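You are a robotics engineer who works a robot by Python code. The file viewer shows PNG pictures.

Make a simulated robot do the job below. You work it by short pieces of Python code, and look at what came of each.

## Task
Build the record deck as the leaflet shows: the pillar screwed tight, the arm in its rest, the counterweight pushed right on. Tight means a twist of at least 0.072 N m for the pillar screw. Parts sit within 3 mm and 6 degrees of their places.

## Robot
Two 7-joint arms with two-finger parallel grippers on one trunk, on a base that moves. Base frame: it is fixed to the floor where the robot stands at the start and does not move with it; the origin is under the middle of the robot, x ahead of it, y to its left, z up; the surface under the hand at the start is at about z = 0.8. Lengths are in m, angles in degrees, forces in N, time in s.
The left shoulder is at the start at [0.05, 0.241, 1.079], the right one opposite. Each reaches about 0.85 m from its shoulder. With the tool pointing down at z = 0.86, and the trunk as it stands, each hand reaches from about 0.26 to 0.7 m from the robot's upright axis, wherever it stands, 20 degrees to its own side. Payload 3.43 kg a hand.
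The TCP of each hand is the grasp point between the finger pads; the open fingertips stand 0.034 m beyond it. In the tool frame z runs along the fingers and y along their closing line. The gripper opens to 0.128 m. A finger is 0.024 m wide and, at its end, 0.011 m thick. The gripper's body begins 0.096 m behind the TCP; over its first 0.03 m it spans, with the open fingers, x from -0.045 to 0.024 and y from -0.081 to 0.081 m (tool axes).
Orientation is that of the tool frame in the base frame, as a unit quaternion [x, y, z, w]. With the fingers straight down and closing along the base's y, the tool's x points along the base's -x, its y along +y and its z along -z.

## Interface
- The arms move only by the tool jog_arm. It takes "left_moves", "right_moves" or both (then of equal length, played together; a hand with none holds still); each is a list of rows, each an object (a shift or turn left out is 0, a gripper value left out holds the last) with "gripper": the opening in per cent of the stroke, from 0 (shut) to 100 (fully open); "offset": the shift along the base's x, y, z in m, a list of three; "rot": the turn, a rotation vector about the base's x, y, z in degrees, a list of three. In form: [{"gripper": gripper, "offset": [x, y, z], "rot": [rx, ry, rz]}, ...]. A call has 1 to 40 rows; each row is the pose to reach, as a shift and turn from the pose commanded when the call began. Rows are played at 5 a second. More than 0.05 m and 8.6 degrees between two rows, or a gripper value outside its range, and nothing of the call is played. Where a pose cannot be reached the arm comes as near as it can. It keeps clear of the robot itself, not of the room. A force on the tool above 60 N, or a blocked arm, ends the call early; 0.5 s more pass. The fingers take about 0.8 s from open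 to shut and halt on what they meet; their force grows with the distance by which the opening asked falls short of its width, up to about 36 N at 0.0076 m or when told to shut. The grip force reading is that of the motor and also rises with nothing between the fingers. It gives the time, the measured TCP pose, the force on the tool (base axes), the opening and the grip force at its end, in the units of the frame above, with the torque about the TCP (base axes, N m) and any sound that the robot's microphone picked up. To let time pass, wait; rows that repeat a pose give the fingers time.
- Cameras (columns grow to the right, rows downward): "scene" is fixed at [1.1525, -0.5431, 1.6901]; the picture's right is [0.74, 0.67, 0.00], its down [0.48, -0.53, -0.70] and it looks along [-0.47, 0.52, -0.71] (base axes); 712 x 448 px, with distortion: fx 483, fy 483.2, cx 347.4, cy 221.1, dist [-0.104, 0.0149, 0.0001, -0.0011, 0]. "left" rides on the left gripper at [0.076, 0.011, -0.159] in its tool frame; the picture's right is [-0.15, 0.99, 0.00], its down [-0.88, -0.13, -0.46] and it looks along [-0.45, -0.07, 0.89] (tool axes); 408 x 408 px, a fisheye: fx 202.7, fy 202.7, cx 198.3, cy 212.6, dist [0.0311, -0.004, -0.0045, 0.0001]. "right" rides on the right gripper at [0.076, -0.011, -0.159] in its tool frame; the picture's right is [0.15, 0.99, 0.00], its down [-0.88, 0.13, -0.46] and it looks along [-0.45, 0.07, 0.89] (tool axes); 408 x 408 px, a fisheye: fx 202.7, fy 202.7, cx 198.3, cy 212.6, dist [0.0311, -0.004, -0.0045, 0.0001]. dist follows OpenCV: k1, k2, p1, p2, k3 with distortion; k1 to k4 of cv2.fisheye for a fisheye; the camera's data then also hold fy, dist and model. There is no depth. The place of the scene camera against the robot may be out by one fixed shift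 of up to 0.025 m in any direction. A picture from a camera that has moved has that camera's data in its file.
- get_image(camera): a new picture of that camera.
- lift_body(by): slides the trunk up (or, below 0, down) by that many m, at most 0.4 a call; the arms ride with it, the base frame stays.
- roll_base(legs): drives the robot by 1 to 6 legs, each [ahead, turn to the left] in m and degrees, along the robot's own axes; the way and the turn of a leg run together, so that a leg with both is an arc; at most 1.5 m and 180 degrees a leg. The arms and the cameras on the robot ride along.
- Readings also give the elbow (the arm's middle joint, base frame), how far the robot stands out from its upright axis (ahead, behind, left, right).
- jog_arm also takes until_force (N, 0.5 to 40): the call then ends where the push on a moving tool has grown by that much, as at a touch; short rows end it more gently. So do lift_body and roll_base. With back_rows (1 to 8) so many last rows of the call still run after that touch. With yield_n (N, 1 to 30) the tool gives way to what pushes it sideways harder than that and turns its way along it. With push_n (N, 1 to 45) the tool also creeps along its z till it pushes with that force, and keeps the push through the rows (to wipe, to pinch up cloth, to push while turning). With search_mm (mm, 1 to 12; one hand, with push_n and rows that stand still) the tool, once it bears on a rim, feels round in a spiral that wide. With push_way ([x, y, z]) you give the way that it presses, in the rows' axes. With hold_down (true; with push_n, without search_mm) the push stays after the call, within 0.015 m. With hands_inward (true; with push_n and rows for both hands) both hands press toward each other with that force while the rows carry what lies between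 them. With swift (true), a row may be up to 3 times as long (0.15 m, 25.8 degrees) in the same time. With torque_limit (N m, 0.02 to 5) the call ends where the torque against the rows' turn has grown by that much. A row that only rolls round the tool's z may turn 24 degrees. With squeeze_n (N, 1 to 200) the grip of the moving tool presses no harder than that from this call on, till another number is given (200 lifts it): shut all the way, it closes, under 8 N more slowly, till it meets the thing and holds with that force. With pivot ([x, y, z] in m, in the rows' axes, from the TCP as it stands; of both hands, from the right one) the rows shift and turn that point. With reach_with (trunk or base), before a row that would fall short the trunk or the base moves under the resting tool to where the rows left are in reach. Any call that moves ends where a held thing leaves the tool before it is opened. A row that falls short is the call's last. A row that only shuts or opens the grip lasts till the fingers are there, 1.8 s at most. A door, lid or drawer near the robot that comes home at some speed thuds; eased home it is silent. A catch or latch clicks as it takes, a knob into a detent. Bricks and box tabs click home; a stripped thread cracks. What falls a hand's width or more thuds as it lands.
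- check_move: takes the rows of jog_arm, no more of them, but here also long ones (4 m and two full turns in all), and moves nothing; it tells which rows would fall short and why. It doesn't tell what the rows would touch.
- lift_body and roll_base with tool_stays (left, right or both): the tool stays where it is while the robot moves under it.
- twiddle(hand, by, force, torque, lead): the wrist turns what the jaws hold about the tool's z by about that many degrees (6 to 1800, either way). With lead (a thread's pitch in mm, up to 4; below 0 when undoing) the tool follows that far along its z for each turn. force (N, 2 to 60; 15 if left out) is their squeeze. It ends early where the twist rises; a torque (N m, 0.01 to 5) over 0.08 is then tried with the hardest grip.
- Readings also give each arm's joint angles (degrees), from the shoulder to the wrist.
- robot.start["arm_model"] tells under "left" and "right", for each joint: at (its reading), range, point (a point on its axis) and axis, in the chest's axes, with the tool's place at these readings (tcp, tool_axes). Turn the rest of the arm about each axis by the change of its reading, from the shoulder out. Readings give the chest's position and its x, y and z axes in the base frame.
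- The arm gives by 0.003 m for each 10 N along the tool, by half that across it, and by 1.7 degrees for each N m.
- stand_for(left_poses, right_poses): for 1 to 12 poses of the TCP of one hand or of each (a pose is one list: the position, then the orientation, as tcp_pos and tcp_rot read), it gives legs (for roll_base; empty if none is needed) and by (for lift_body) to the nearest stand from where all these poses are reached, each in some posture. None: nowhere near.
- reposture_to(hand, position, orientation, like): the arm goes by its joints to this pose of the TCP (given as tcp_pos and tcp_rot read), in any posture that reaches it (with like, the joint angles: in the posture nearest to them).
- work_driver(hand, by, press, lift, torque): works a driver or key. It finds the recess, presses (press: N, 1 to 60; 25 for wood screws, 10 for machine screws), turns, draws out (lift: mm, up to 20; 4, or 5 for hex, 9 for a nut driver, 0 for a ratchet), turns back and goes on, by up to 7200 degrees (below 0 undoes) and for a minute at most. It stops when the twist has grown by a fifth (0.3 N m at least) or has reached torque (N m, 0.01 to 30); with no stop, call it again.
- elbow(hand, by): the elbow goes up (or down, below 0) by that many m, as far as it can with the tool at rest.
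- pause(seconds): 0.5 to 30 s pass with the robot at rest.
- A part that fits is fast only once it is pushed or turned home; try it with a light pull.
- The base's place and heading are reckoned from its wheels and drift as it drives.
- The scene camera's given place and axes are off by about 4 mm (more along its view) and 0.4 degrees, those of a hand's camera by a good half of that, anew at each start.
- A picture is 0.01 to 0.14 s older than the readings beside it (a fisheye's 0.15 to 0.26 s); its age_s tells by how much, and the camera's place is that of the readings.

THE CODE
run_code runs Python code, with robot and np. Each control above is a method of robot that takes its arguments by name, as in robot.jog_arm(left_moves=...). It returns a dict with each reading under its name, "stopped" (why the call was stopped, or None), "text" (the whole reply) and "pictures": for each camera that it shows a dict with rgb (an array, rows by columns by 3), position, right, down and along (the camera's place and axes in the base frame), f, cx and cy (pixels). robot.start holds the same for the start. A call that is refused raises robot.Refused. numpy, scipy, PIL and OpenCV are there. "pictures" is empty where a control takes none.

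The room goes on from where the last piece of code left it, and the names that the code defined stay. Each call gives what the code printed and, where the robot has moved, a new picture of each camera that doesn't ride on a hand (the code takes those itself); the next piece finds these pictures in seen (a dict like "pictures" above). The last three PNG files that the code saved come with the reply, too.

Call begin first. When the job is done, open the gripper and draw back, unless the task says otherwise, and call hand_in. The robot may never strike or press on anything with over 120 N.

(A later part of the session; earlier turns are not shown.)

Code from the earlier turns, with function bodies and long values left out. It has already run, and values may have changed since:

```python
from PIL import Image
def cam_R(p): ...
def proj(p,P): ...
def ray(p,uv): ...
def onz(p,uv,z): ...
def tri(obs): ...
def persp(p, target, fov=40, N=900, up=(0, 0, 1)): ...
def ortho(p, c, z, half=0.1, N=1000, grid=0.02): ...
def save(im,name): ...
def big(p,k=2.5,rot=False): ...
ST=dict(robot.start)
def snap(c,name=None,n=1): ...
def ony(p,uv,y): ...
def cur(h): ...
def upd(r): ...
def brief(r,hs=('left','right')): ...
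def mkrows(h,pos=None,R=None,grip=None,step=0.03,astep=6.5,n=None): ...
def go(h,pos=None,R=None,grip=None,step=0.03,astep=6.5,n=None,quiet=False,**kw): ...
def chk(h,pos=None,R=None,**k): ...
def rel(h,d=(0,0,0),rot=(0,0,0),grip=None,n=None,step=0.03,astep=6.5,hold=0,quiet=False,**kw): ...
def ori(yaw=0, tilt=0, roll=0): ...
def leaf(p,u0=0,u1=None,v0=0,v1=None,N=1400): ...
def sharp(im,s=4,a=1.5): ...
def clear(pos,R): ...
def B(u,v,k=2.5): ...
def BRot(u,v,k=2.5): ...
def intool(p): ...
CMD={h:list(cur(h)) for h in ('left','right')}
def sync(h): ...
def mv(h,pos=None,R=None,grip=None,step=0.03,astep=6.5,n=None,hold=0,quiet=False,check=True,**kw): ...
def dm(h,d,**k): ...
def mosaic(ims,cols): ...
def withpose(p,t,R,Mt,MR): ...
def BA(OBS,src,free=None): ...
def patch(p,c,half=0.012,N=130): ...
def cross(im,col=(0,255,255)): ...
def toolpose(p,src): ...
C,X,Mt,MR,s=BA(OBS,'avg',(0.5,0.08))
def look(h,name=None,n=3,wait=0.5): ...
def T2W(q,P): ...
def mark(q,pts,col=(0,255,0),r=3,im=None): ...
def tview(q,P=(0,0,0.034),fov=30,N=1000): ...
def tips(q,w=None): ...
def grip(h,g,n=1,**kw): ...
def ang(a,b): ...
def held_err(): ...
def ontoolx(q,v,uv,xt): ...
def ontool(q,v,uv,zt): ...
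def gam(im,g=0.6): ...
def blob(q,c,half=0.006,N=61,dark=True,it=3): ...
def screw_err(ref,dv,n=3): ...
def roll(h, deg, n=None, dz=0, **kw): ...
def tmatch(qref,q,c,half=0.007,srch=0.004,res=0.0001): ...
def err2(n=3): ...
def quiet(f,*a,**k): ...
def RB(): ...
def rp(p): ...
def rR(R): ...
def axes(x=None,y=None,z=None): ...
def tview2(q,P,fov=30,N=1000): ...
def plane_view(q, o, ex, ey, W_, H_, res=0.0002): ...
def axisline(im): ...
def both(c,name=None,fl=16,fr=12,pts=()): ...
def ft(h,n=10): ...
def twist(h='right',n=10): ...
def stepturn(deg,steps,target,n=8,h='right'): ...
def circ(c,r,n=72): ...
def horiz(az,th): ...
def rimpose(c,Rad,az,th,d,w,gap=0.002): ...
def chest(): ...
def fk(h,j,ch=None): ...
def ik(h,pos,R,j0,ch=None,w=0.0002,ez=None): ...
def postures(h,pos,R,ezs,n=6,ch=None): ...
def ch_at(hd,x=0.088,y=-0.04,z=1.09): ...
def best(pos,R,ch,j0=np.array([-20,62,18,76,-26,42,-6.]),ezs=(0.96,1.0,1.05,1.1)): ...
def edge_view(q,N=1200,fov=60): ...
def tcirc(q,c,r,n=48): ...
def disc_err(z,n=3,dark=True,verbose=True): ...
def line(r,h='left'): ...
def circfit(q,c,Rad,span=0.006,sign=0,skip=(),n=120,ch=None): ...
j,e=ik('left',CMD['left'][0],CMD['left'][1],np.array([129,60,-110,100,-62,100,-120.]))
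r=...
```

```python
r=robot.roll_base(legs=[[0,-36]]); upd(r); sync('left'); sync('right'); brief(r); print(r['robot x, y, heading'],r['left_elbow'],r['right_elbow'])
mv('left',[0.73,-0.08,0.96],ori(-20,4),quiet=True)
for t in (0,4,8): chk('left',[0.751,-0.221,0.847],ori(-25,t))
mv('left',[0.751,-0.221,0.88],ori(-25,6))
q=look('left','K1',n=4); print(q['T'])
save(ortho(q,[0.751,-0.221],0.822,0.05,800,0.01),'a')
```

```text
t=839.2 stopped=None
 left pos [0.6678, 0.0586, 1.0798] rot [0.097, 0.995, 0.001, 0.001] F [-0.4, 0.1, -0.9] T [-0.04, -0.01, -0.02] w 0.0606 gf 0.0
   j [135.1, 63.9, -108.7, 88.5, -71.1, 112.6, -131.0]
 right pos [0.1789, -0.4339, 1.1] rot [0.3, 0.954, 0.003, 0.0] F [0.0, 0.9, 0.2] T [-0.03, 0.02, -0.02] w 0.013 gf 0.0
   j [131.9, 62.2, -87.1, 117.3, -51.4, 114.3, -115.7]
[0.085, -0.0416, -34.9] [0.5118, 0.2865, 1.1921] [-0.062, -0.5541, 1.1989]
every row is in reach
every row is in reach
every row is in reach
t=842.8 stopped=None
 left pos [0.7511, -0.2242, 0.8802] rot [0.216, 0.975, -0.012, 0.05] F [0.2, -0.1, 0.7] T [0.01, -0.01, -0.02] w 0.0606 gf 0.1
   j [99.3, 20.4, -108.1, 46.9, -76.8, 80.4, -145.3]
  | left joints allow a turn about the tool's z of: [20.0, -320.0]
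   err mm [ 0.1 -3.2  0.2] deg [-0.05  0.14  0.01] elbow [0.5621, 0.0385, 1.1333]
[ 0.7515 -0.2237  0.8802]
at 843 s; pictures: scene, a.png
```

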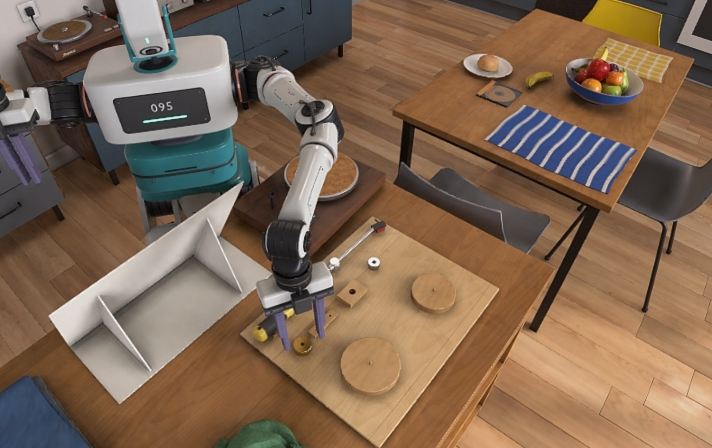

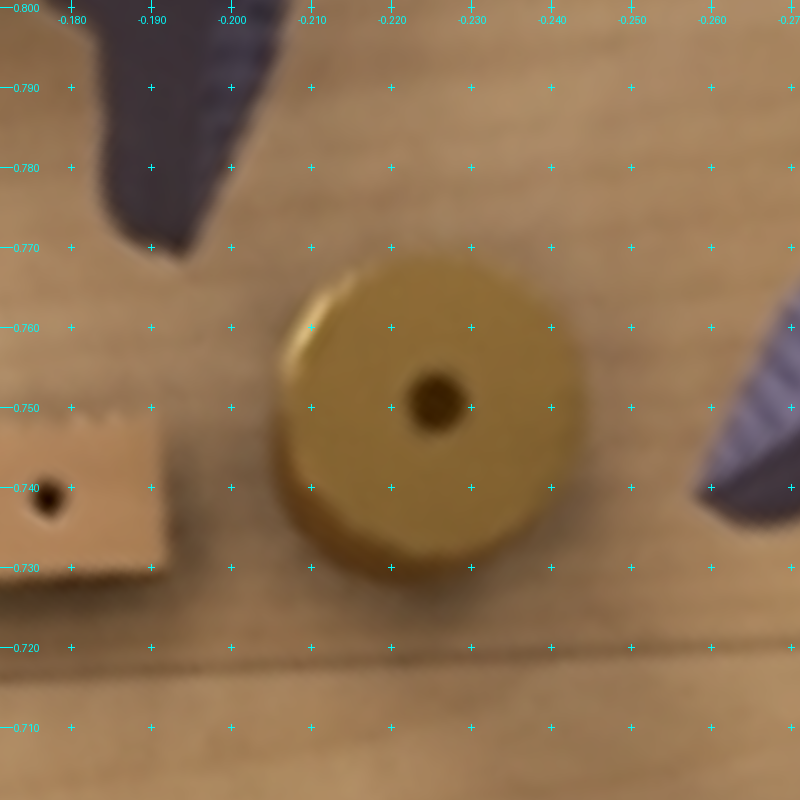

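```python
PK=blob(q,[0.7505,-0.2255,0.822],half=0.008); print(PK)
sync('left')
mv('left',[PK[0],PK[1],0.865],ori(-40,0),grip=41,quiet=True)
q=look('left',n=2); b=blob(q,PK,half=0.008); e=b-q['T']; print(e)
line(quiet(dm,'left',[e[0],e[1],0.8455-q['T'][2]],step=0.003,until_force=3))
line(quiet(grip,'left',0,squeeze_n=25))
q=look('left',n=2); zt_puck=q['T'][2]-0.822; print(q['T'],zt_puck)
line(quiet(dm,'left',[0,0,0.03],step=0.006,until_force=8))
mv('left',[0.74,-0.18,0.95],ori(-35,0),quiet=True)
q=look('left','K2',n=4); 
b=blob(q,T2W(q,[0,0,zt_puck]),half=0.008); PUCK_T=q['TR'].inv().apply(b-q['T']); print(PUCK_T,ST['left_force'])
save(mark(tview(q,fov=30,N=700),[b]),'a')
```

```text
[ 0.7506 -0.2256  0.822 ]
[-0.     -0.0016 -0.0436]
None [0.7484, -0.2259, 0.8459] [-0.7, -0.1, -0.1] [0.02, -0.01, 0.0] 0.0526 []
None [0.7484, -0.2257, 0.8464] [-0.9, 0.4, 0.6] [0.01, 0.04, 0.02] 0.0372 []
[ 0.7487 -0.2262  0.8459] 0.023913265836273623
None [0.7491, -0.2247, 0.8757] [-0.2, -1.0, -0.6] [0.01, 0.02, 0.02] 0.0372 []
[-0.0009  0.0002  0.0239] [-1.2, 0.4, -1.1]
at 852 s; pictures: scene, a.png
```

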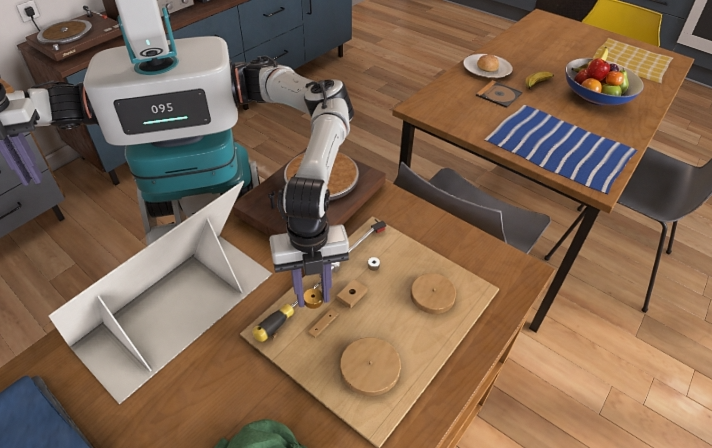

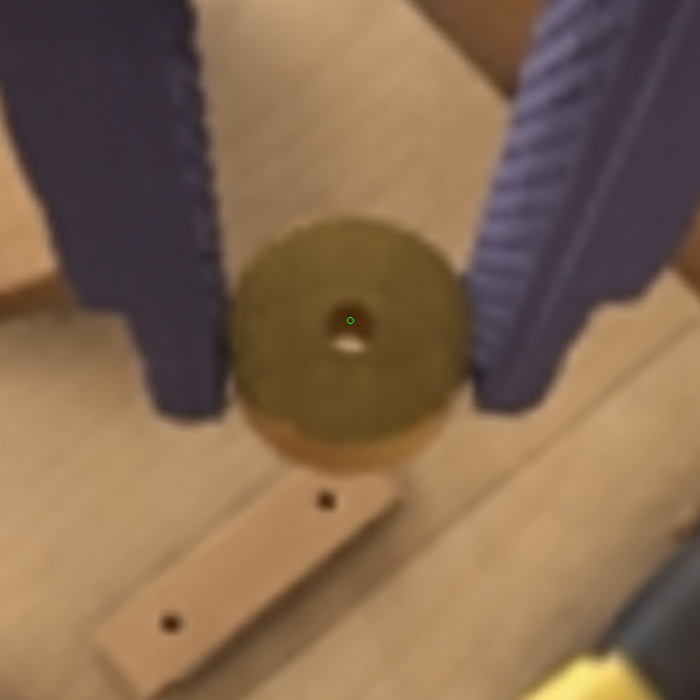

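```python
PUCK_T=ontool(q,tview(q,fov=30,N=700),(350,328.5),zt_puck); print(PUCK_T)
mv('left',[0.68,0.0,0.98],ori(-30,0),quiet=True)
mv('left',[0.58,0.02,0.98],ori(-30,0),quiet=True)
r=robot.roll_base(legs=[[0,33]]); upd(r); sync('left'); sync('right'); print(r['robot x, y, heading'],r['left_tcp_pos'],r['right_tcp_pos'])
mv('left',[0.46,0.158,0.96],ori(0,0),quiet=True)
mv('left',[0.46,0.158,0.928],ori(0,0),step=0.01,until_force=3)
q=look('left','K3',n=4); print(q['T'])
c,Rd,res=circfit(q,[0.435,0.157,0.867],0.092,span=0.005,skip=[(0,50)],ch=None); print(c,Rd,res)
im=ortho(q,[0.435,0.157],0.867,0.12,800,0.02); 
v=persp(q,[0.44,0.157,0.88],24,800,up=(1,0,0))
save(mosaic([im,mark(v,[c,c+[0,0,0.015],T2W(q,PUCK_T)])],2),'a')
```

```text
[0.0005 0.0003 0.0239]
[0.0876, -0.0368, -1.5] [0.4645, 0.2828, 0.9815] [0.3807, -0.3177, 1.0994]
t=860.3 stopped=None
 left pos [0.4585, 0.1576, 0.9265] rot [0.001, 1.0, -0.001, 0.001] F [0.1, 0.4, -0.2] T [-0.03, 0.02, -0.01] w 0.0372 gf 21.9
   j [118.7, 52.4, -108.4, 123.2, -73.1, 84.8, -111.4]
  | left joints allow a turn about the tool's z of: [60.0, -290.0]
   err mm [-1.5 -0.4 -1.5] deg [-0.11 -0.11 -0.11] elbow [0.3323, 0.4288, 1.1827]
[0.4587 0.1578 0.9266]
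[0.4346 0.1561 0.867 ] 0.0988518811195245 6.042616949850088e-05
at 861 s; pictures: scene, a.png
```

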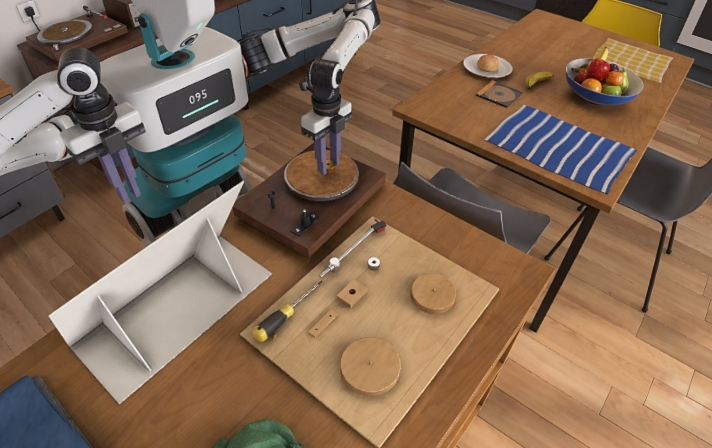

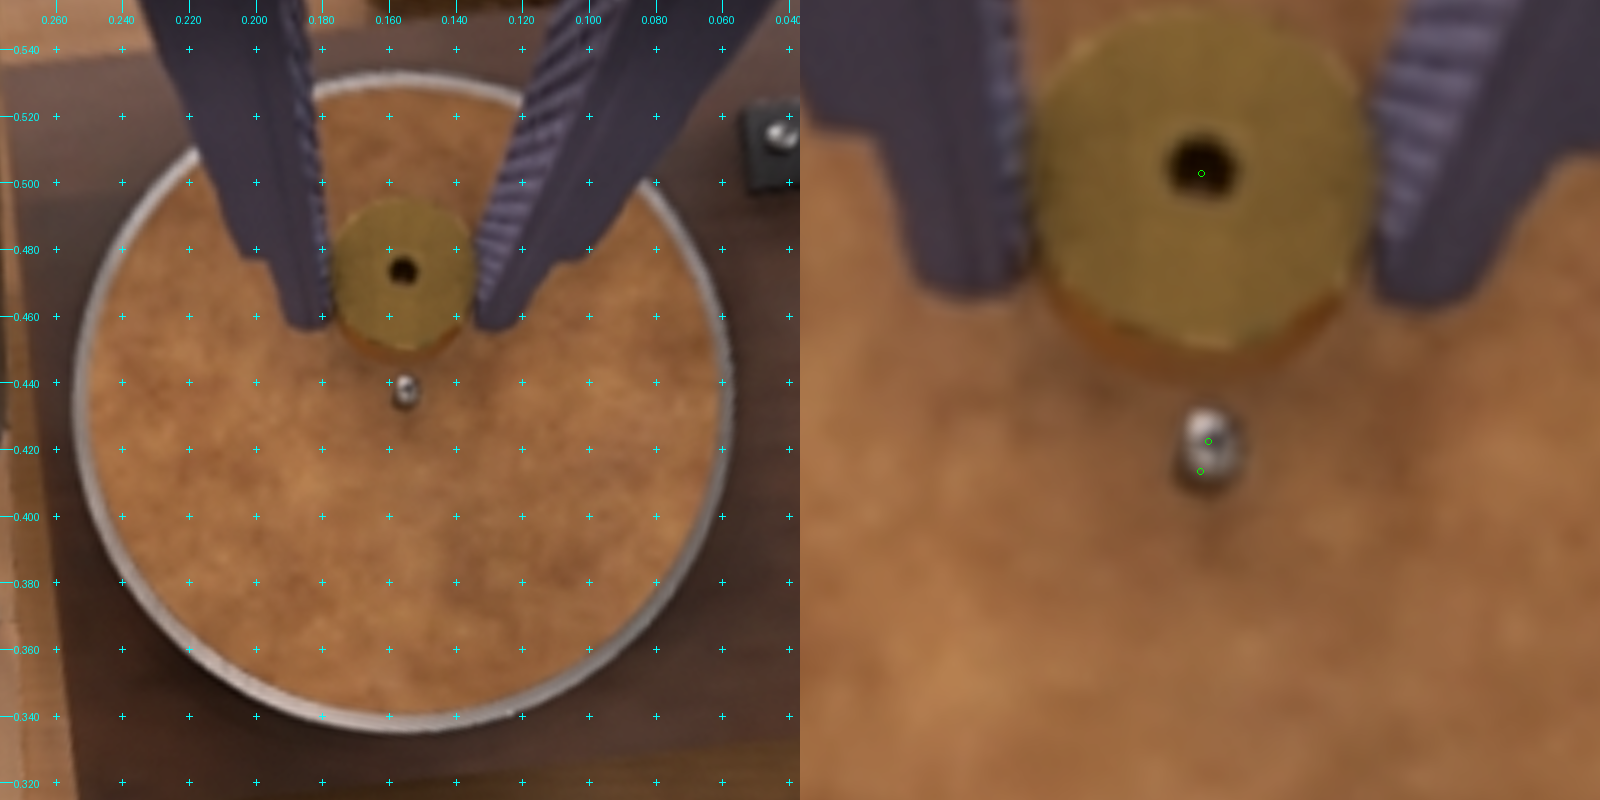

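```python
def puck_err(n=3):
    q=look('left',n=n); c,Rd,res=circfit(q,[0.4346,0.156,0.864],0.1003,span=0.003,skip=[(0,55)])
    e=c-T2W(q,PUCK_T); e[2]=0; print('err',(e*1000).round(1),c,round(Rd,4),q['T']); return e,q
e,q=puck_err()
for i in range(6):
    dm('left',(1 if i==0 else 0.7)*e+[0,0,-0.0015 if i<2 else 0],quiet=True,step=0.008)
    e,q=puck_err()
    if np.linalg.norm(e)<0.0004: break
r=dm('left',[0,0,-0.022],step=0.001,until_force=3.5)
e,q=puck_err(); print(ST['left_force'])
save(tview(q,fov=30,N=700),'a')
```

```text
err [-23.5  -2.3   0. ] [0.4349 0.1558 0.864 ] 0.1005 [0.4588 0.1578 0.9267]
err [ 0.4 -0.   0. ] [0.4356 0.1558 0.864 ] 0.1003 [0.4356 0.1555 0.9249]
t=867.6 stopped=stopped in row 22 (left hand): the force on the tool changed by as much as was asked; the commanded pose now lies on the row's line, as far along as the tool got
 left pos [0.4363, 0.1554, 0.9072] rot [0.001, 1.0, -0.001, 0.001] F [-0.3, -0.3, 0.7] T [-0.04, 0.06, 0.01] w 0.0372 gf 21.8
   j [117.0, 54.0, -108.8, 128.9, -75.8, 83.0, -107.2]
  | left joints allow a turn about the tool's z of: [60.0, -290.0]
  | stopped in row 22 (left hand): the force on the tool changed by as much as was asked; the commanded pose now lies on the row's line, as far along as the tool got
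   err mm [0. 0. 0.] deg [0. 0. 0.] elbow [0.3282, 0.4364, 1.1743]
err [ 0. -0.  0.] [0.436  0.1554 0.864 ] 0.1005 [0.4364 0.1551 0.908 ]
[0.4, 0.4, 0.0]
at 868 s; pictures: scene, a.png
```

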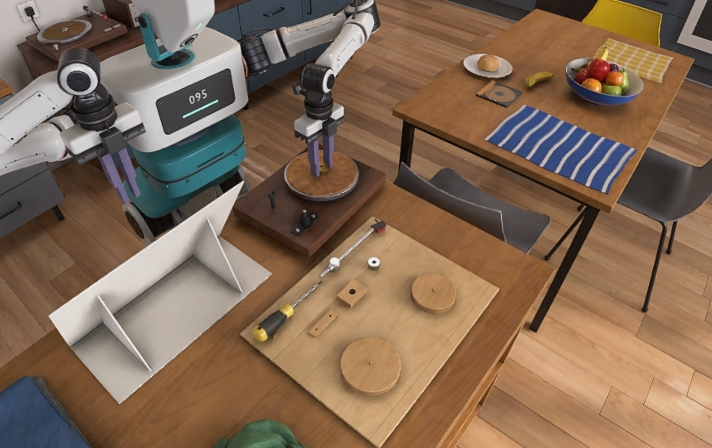

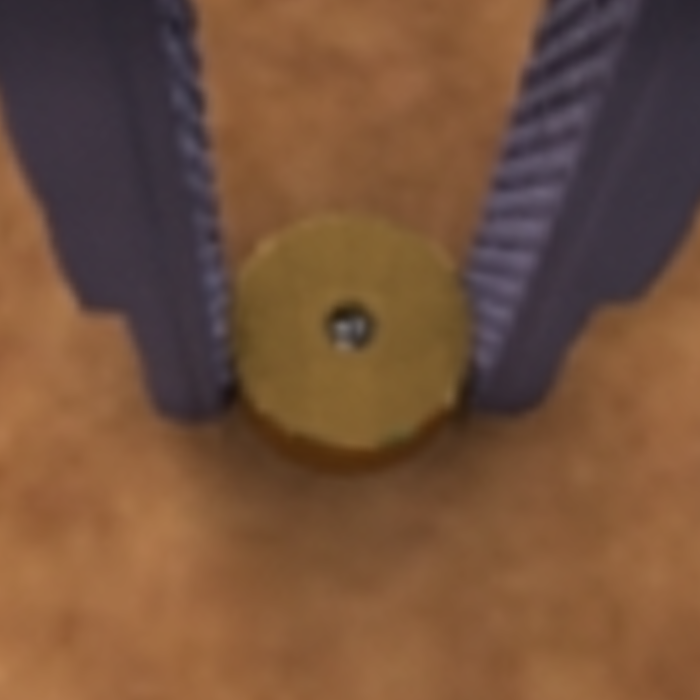

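```python
line(quiet(dm,'left',[0,0,-0.006],step=0.0007,until_force=8))
line(quiet(grip,'left',45))
dm('left',[0,0,0.04],step=0.01,quiet=True)
mv('left',[0.56,0.16,0.95],ori(0,45),quiet=True)
mv('left',[0.575,0.10,0.925],ori(-30,60),quiet=True)
q=look('left','K4',n=4); print(q['position'])
save(big(q,rot=True),'a')
```

```text
stopped in row 7 (left hand): the force on the tool changed by as much as was asked; the commanded pose now lies on the row's line, as far along as the tool got [0.4362, 0.1554, 0.9072] [-0.4, 0.4, 0.2] [-0.02, -0.03, -0.02] 0.0372 []
None [0.4362, 0.1554, 0.9072] [-0.2, 0.3, 0.8] [0.01, 0.04, -0.02] 0.0575 []
[0.4268 0.1975 0.9393]
at 876 s; pictures: scene, a.png
```

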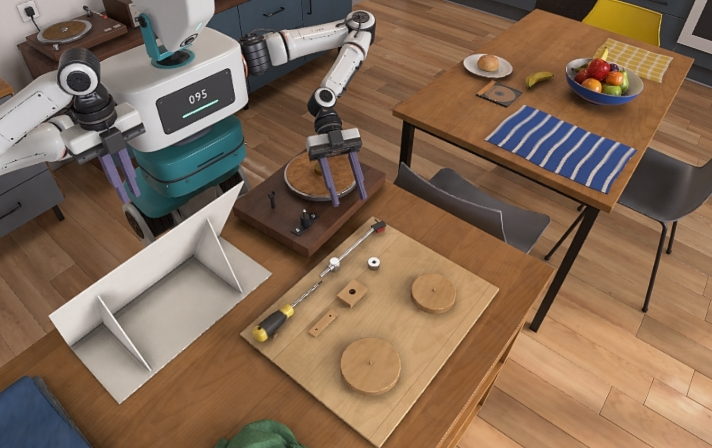

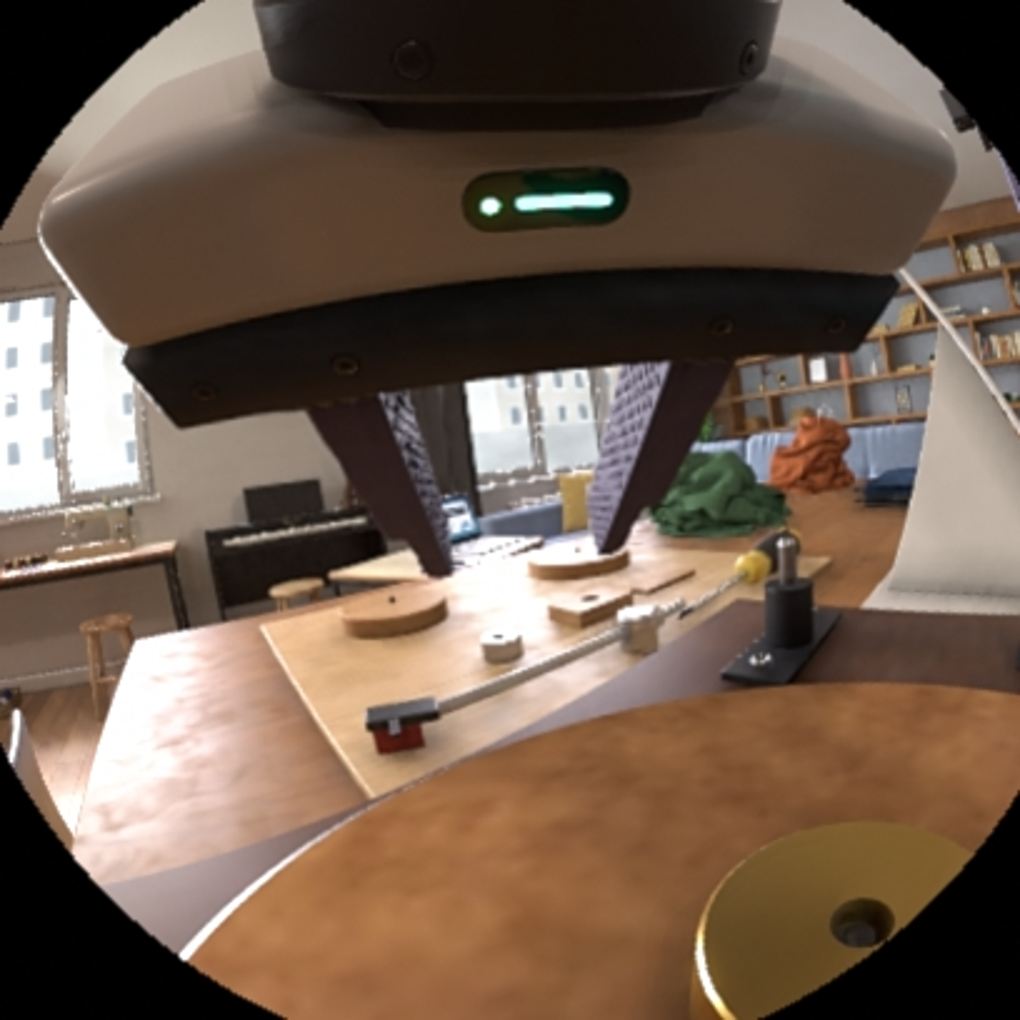

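```python
mv('left',[0.60,0.08,0.98],ori(-10,20),quiet=True)
print('rest base',tri([(C['A2'],BRot(614,858)),(C['A8'],BRot(203,780)),(C['A9'],BRot(275,628)),(C['A1'],BRot(766,757))]))
print('rest fork',tri([(C['A2'],BRot(634,878)),(C['A8'],BRot(150,784)),(C['A9'],BRot(233,609)),(C['A1'],BRot(810,757))]))
mv('left',[0.50,0.0,0.945],ori(7,0),quiet=True,grip=70)
q1=look('left','T1',n=4)
mv('left',[0.655,0.03,0.93],ori(3,0),quiet=True)
q2=look('left','T2',n=4)
ims=[gam(persp(C[k],[0.405,-0.008,0.878],14,500)['rgb'],0.55) for k in ('A8','A9','A2')]+[gam(ortho(q1,[0.405,-0.008],0.89,0.025,500,0.01),0.55)]
save(mosaic(ims,2),'a')
save(ortho(q2,[0.655,0.04],0.823,0.125,1250,0.02).crop((0,350,1250,900)),'b')
```

```text
rest base (array([ 0.4215, -0.0058,  0.8416]), [array([0.7, 0.5]), array([ 0.1, -0.7]), array([0.3, 0.1]), array([0.1, 0.1])])
rest fork (array([ 0.423 , -0.0063,  0.8879]), [array([ 0.5, -0.2]), array([-0. , -0.5]), array([0.3, 0.4]), array([0.4, 0.6])])
at 882 s; pictures: scene, a.png, b.png
```

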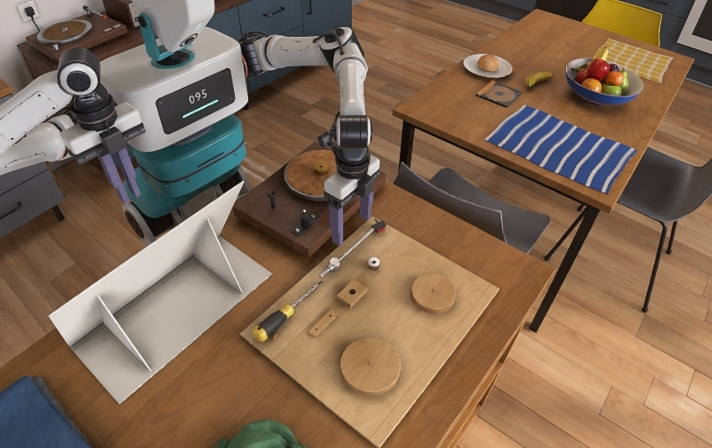

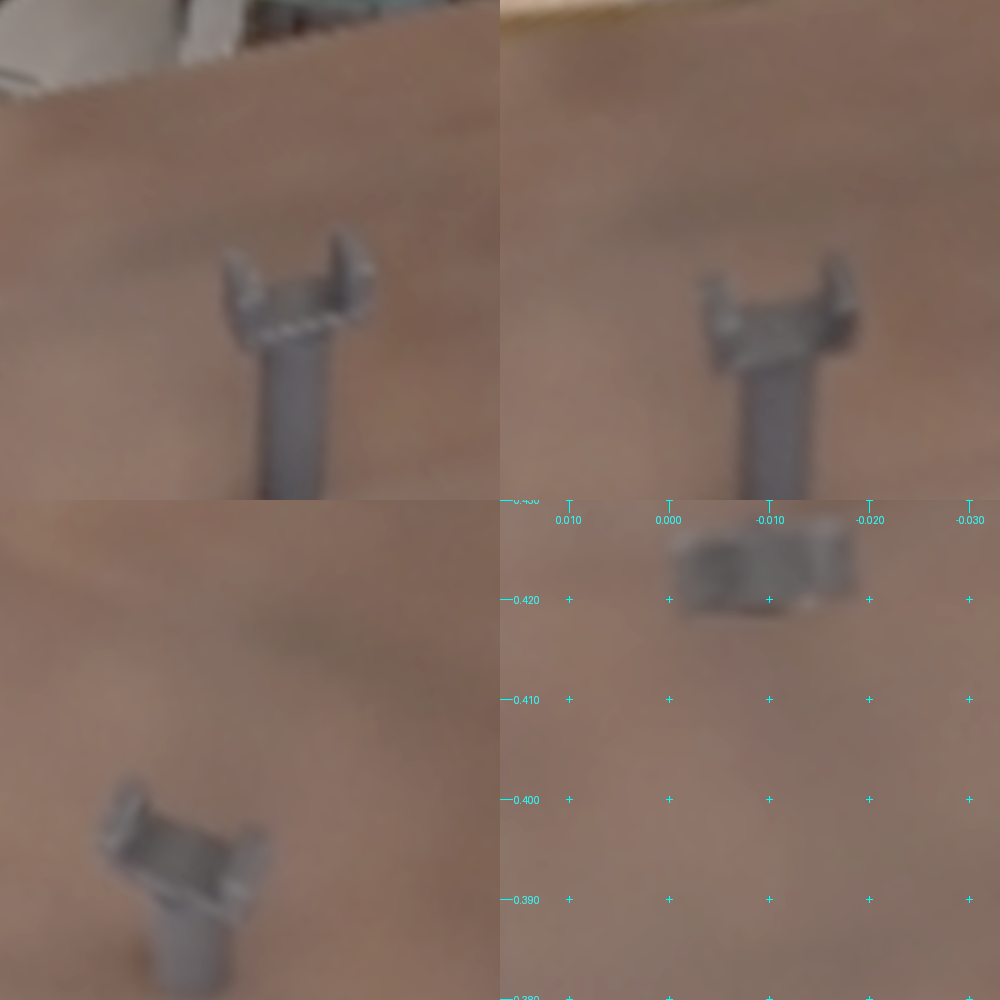

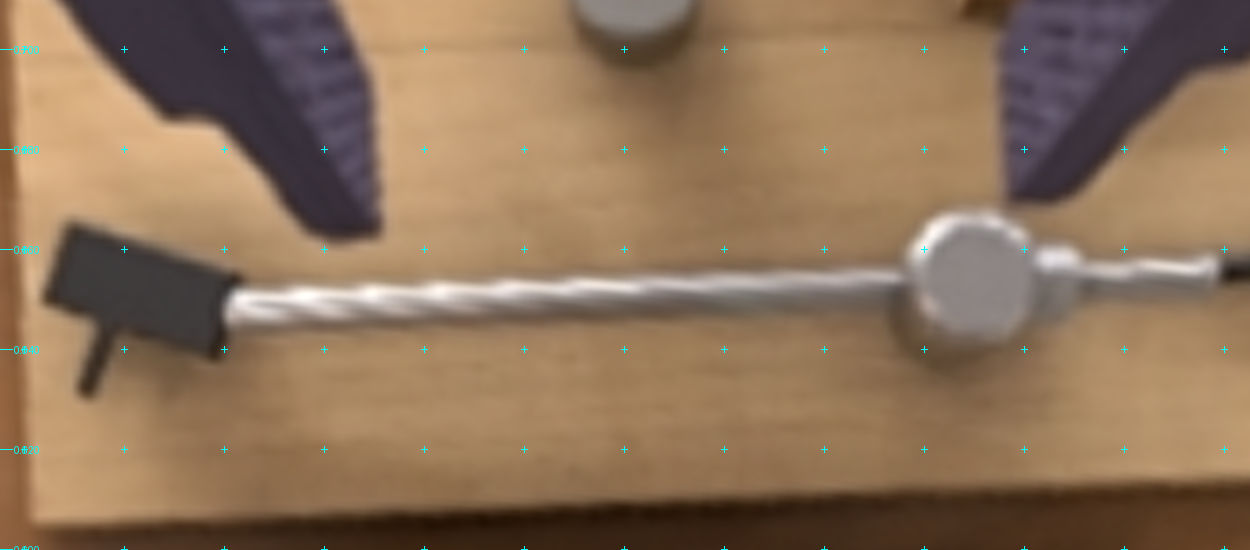

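```python
mv('left',[0.6524,-0.01,0.93],ori(92,0),quiet=True,grip=34)
mv('left',[0.6524,-0.028,0.875],ori(92,0),step=0.012,until_force=3)
q=look('left','T3',n=4); print(q['T'])
print(circfit(q,[0.6524,-0.028,0.830],0.0125,span=0.003))
save(mosaic([ortho(q,[0.6524,-0.028],0.830,0.03,700,0.01),tview(q,(0,0,0.04),60,700)['rgb']],2),'a')
```

```text
t=888.0 stopped=None
 left pos [0.6525, -0.0265, 0.8765] rot [0.72, -0.694, 0.0, 0.001] F [0.1, 1.3, -0.5] T [-0.01, -0.01, -0.02] w 0.0433 gf 0.0
   j [106.9, 0.7, -121.4, 55.8, -57.4, 75.8, -40.2]
  | left joints allow a turn about the tool's z of: [130.0, -220.0]
   err mm [0.1 1.5 1.5] deg [-0.08  0.08  0.11] elbow [0.4444, 0.1805, 1.1737]
[ 0.6528 -0.0267  0.8753]
(array([ 0.6509, -0.0259,  0.83  ]), np.float64(0.011909370141206929), np.float64(0.000442195463541969))
at 889 s; pictures: scene, a.png
```

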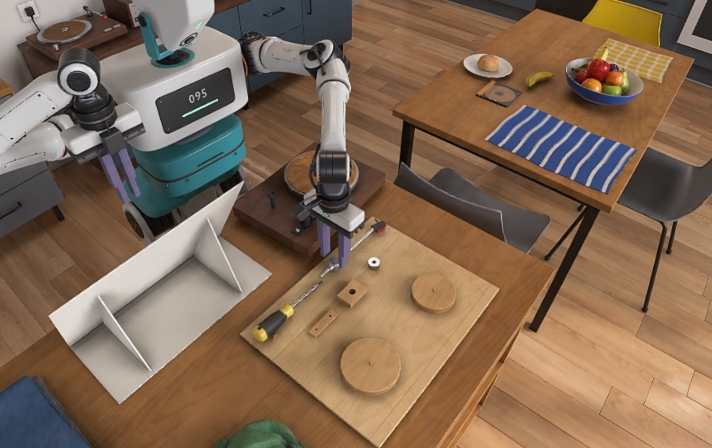

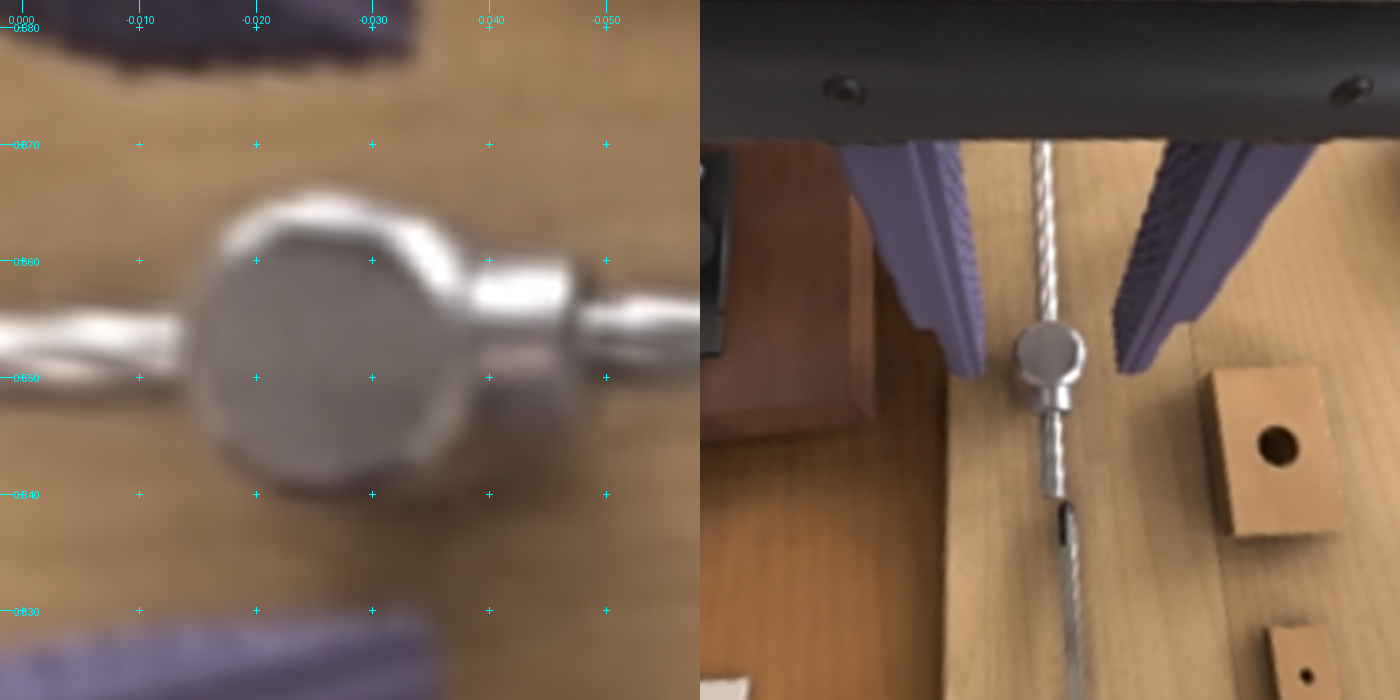

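```python
line(quiet(dm,'left',[0,-0.0005,0.847-q['T'][2]],step=0.004,until_force=3))
q0=look('left','T4',n=4); print(q0['T'])
line(quiet(grip,'left',0,squeeze_n=200))
q1=look('left','T5',n=4); print(q1['T'])
line(quiet(dm,'left',[0,0,0.03],step=0.005,until_force=8))
line(quiet(dm,'left',[0,0,0.07],step=0.015))
q=look('left','T6',n=4); print(q['T'],ft('left',3))
def toolplane(q,zt,W_=0.16,H_=0.04,res=0.00012,cx=0): return axisline(plane_view(q,T2W(q,[cx,0,zt]),q['TR'].apply([-1,0,0]),q['TR'].apply([0,1,0]),W_,H_,res))
save(mosaic([toolplane(q0,0.024,cx=-0.015),toolplane(q1,0.024,cx=-0.015),toolplane(q,0.024,cx=-0.015)],1),'a')
```

```text
None [0.6521, -0.0292, 0.8473] [-0.2, -0.2, 0.0] [0.01, 0.05, 0.02] 0.0433 []
[ 0.6529 -0.0291  0.8471]
None [0.6519, -0.0292, 0.8472] [0.2, 0.6, -0.5] [0.02, -0.02, 0.03] 0.0251 []
[ 0.6529 -0.0291  0.8471]
None [0.6526, -0.0292, 0.8784] [0.2, -0.2, -0.7] [-0.03, 0.0, 0.03] 0.0251 []
None [0.6524, -0.0275, 0.9473] [0.4, -0.2, -0.6] [-0.06, -0.02, 0.0] 0.0251 []
[ 0.6528 -0.0279  0.9475] (array([-0.2   ,  0.0333, -1.3   ]), array([-0.0667,  0.0067, -0.01  ]), array([0.0098, 0.0098, 0.0047]))
at 898 s; pictures: scene, a.png
```

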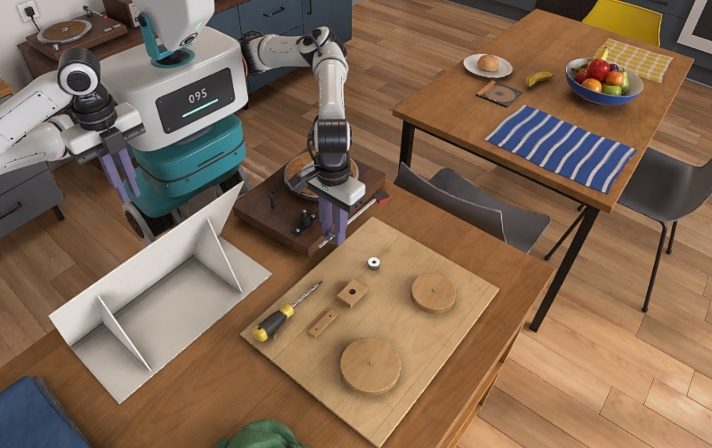

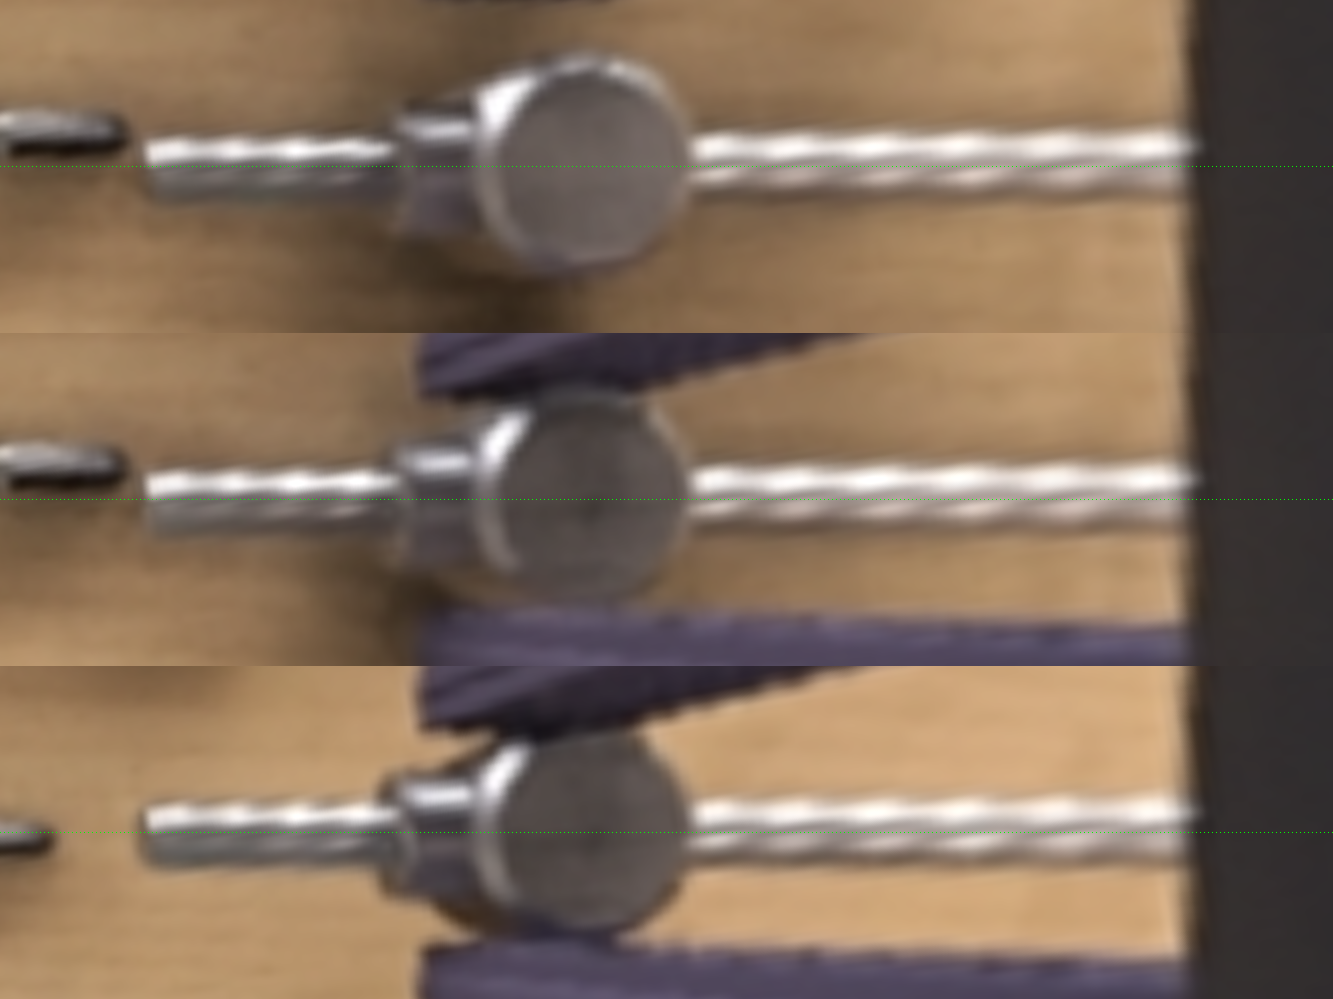

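```python
HUB_T=np.array([-0.002,0.0,0.039])
mv('left',[0.61,0.0,0.965],ori(130,0),quiet=True)
mv('left',[0.56,0.005,0.965],ori(186.5,0),quiet=True)
mv('left',[0.505,0.018,0.945],ori(186.5,0),step=0.012)
q=look('left','T7',n=5); print(q['T'],q['position'])
save(mosaic([gam(ortho(q,[0.527,0.003],0.848,0.05,800,0.01)),gam(ortho(q,[0.527,0.003],0.892,0.05,800,0.01))],2),'a')
```

```text
t=903.1 stopped=None
 left pos [0.505, 0.019, 0.9477] rot [0.998, 0.056, 0.0, 0.0] F [-0.8, 0.4, -1.5] T [0.02, -0.03, 0.0] w 0.0251 gf 35.7
   j [135.0, 15.3, -127.7, 102.1, -47.9, 65.1, 70.0]
  | left joints allow a turn about the tool's z of: [250.0, -120.0]
   err mm [0.  1.  2.7] deg [-0.   -0.   -0.08] elbow [0.3656, 0.2605, 1.2956]
[0.5062 0.019  0.9468] [0.5813 0.0169 1.1066]
at 904 s; pictures: scene, a.png
```

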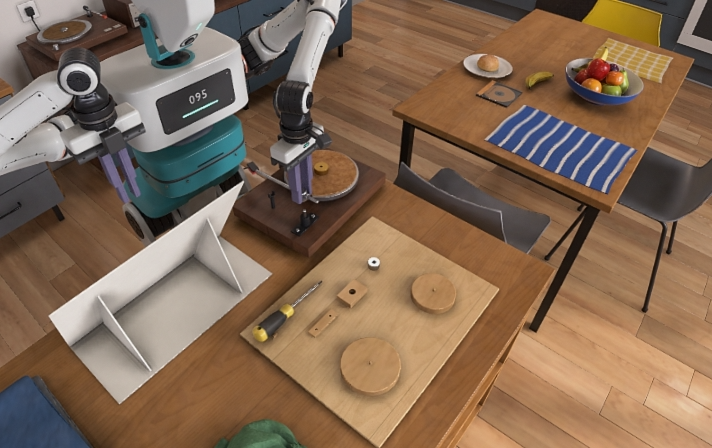

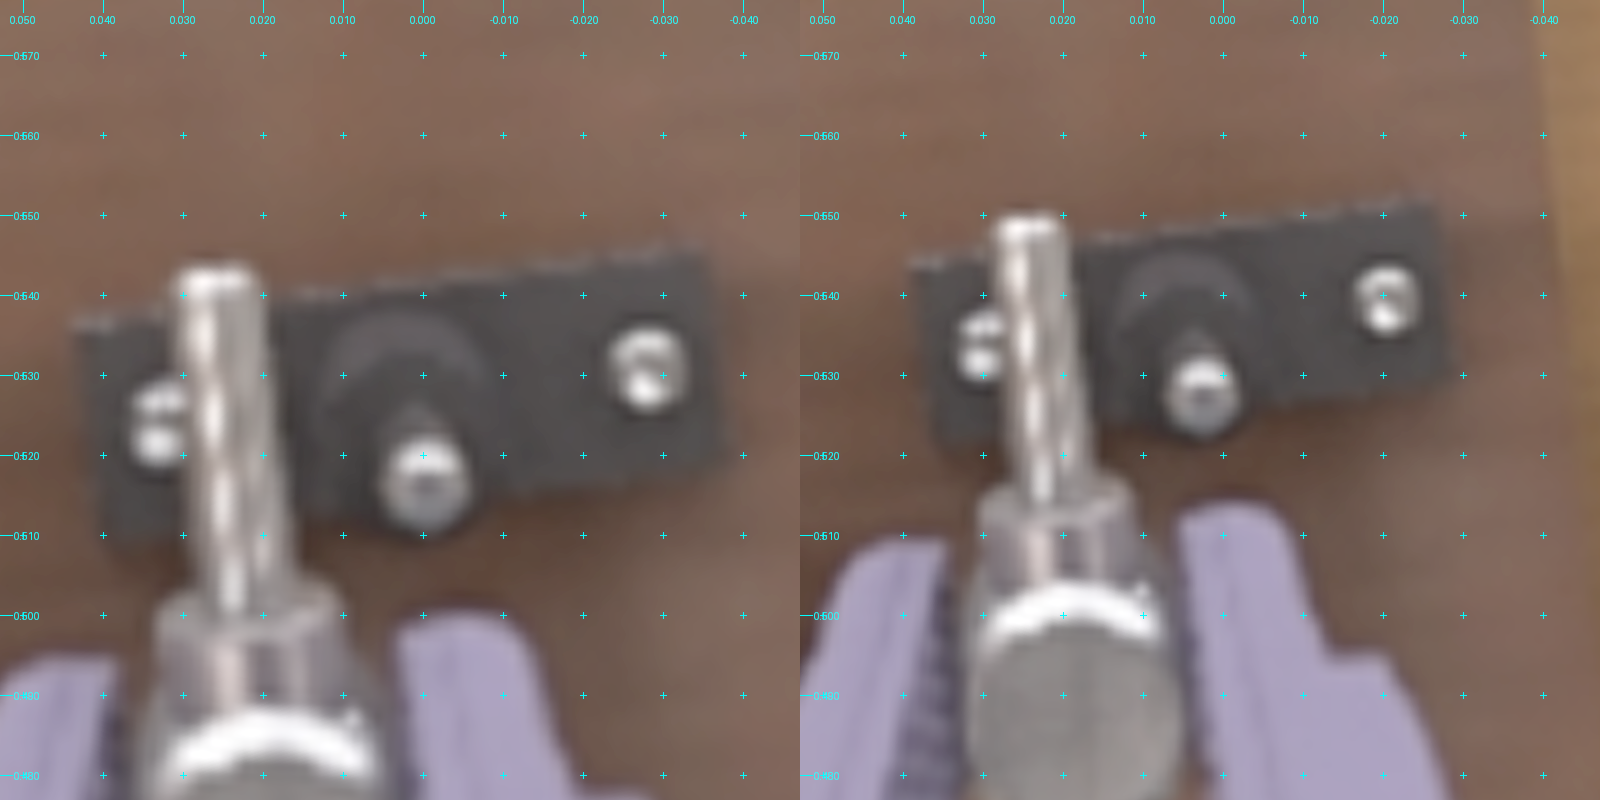

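```python
print(brief(ST) if callable(brief) else '')
```

```text
t=903.6 stopped=None
 left pos [0.505, 0.0187, 0.9473] rot [0.998, 0.056, -0.001, 0.0] F [-0.4, 0.0, 0.7] T [0.03, -0.09, 0.04] w 0.0251 gf 36.2
   j [134.9, 15.2, -127.7, 102.0, -47.9, 65.1, 70.1]
 right pos [0.3806, -0.3165, 1.0999] rot [0.014, 1.0, 0.003, 0.0] F [0.4, -0.6, 0.0] T [-0.02, -0.01, -0.01] w 0.013 gf 0.1
   j [131.8, 62.2, -87.0, 117.4, -51.4, 114.3, -115.6]
None
at 904 s; pictures: none, as the robot has not moved
```

```python
q=look('left','T8')
print(q['T'],CMD['left'][0], q['TR'].as_quat())
v=tview(q,(0,0,0.05),50,900)
pin=np.array([0.5273,0.0025,0.892])
save(mosaic([big(q),mark(v,[pin,T2W(q,HUB_T)])],2),'a')
s=snap('scene'); save(persp(s,(0.52,0.02,0.9),22,900)['rgb'] if False else Image.fromarray(persp(s,(0.52,0.02,0.9),22,900)['rgb']),'b')
```

```text
[0.5062 0.0189 0.9468] [0.505 0.018 0.945] [-0.9984 -0.0561 -0.     -0.0001]
at 904 s; pictures: scene, b.png
```

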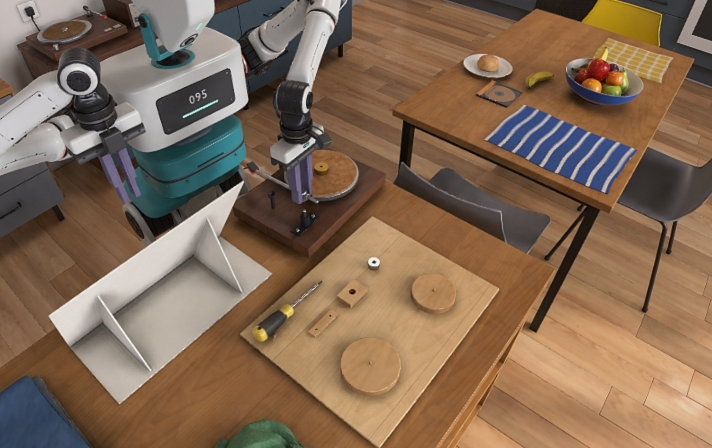

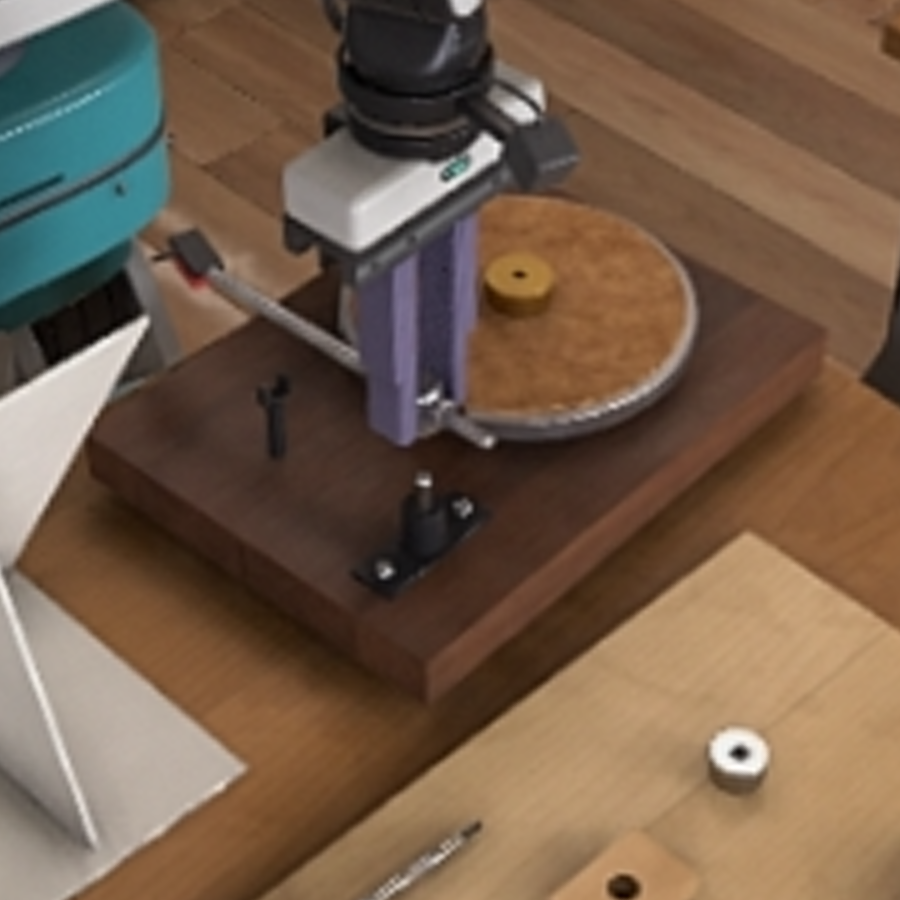

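```python
save(mark(v,[pin,T2W(q,HUB_T)]),'a'); save(big(q),'c')
```

```text
at 904 s; pictures: a.png, c.png
```

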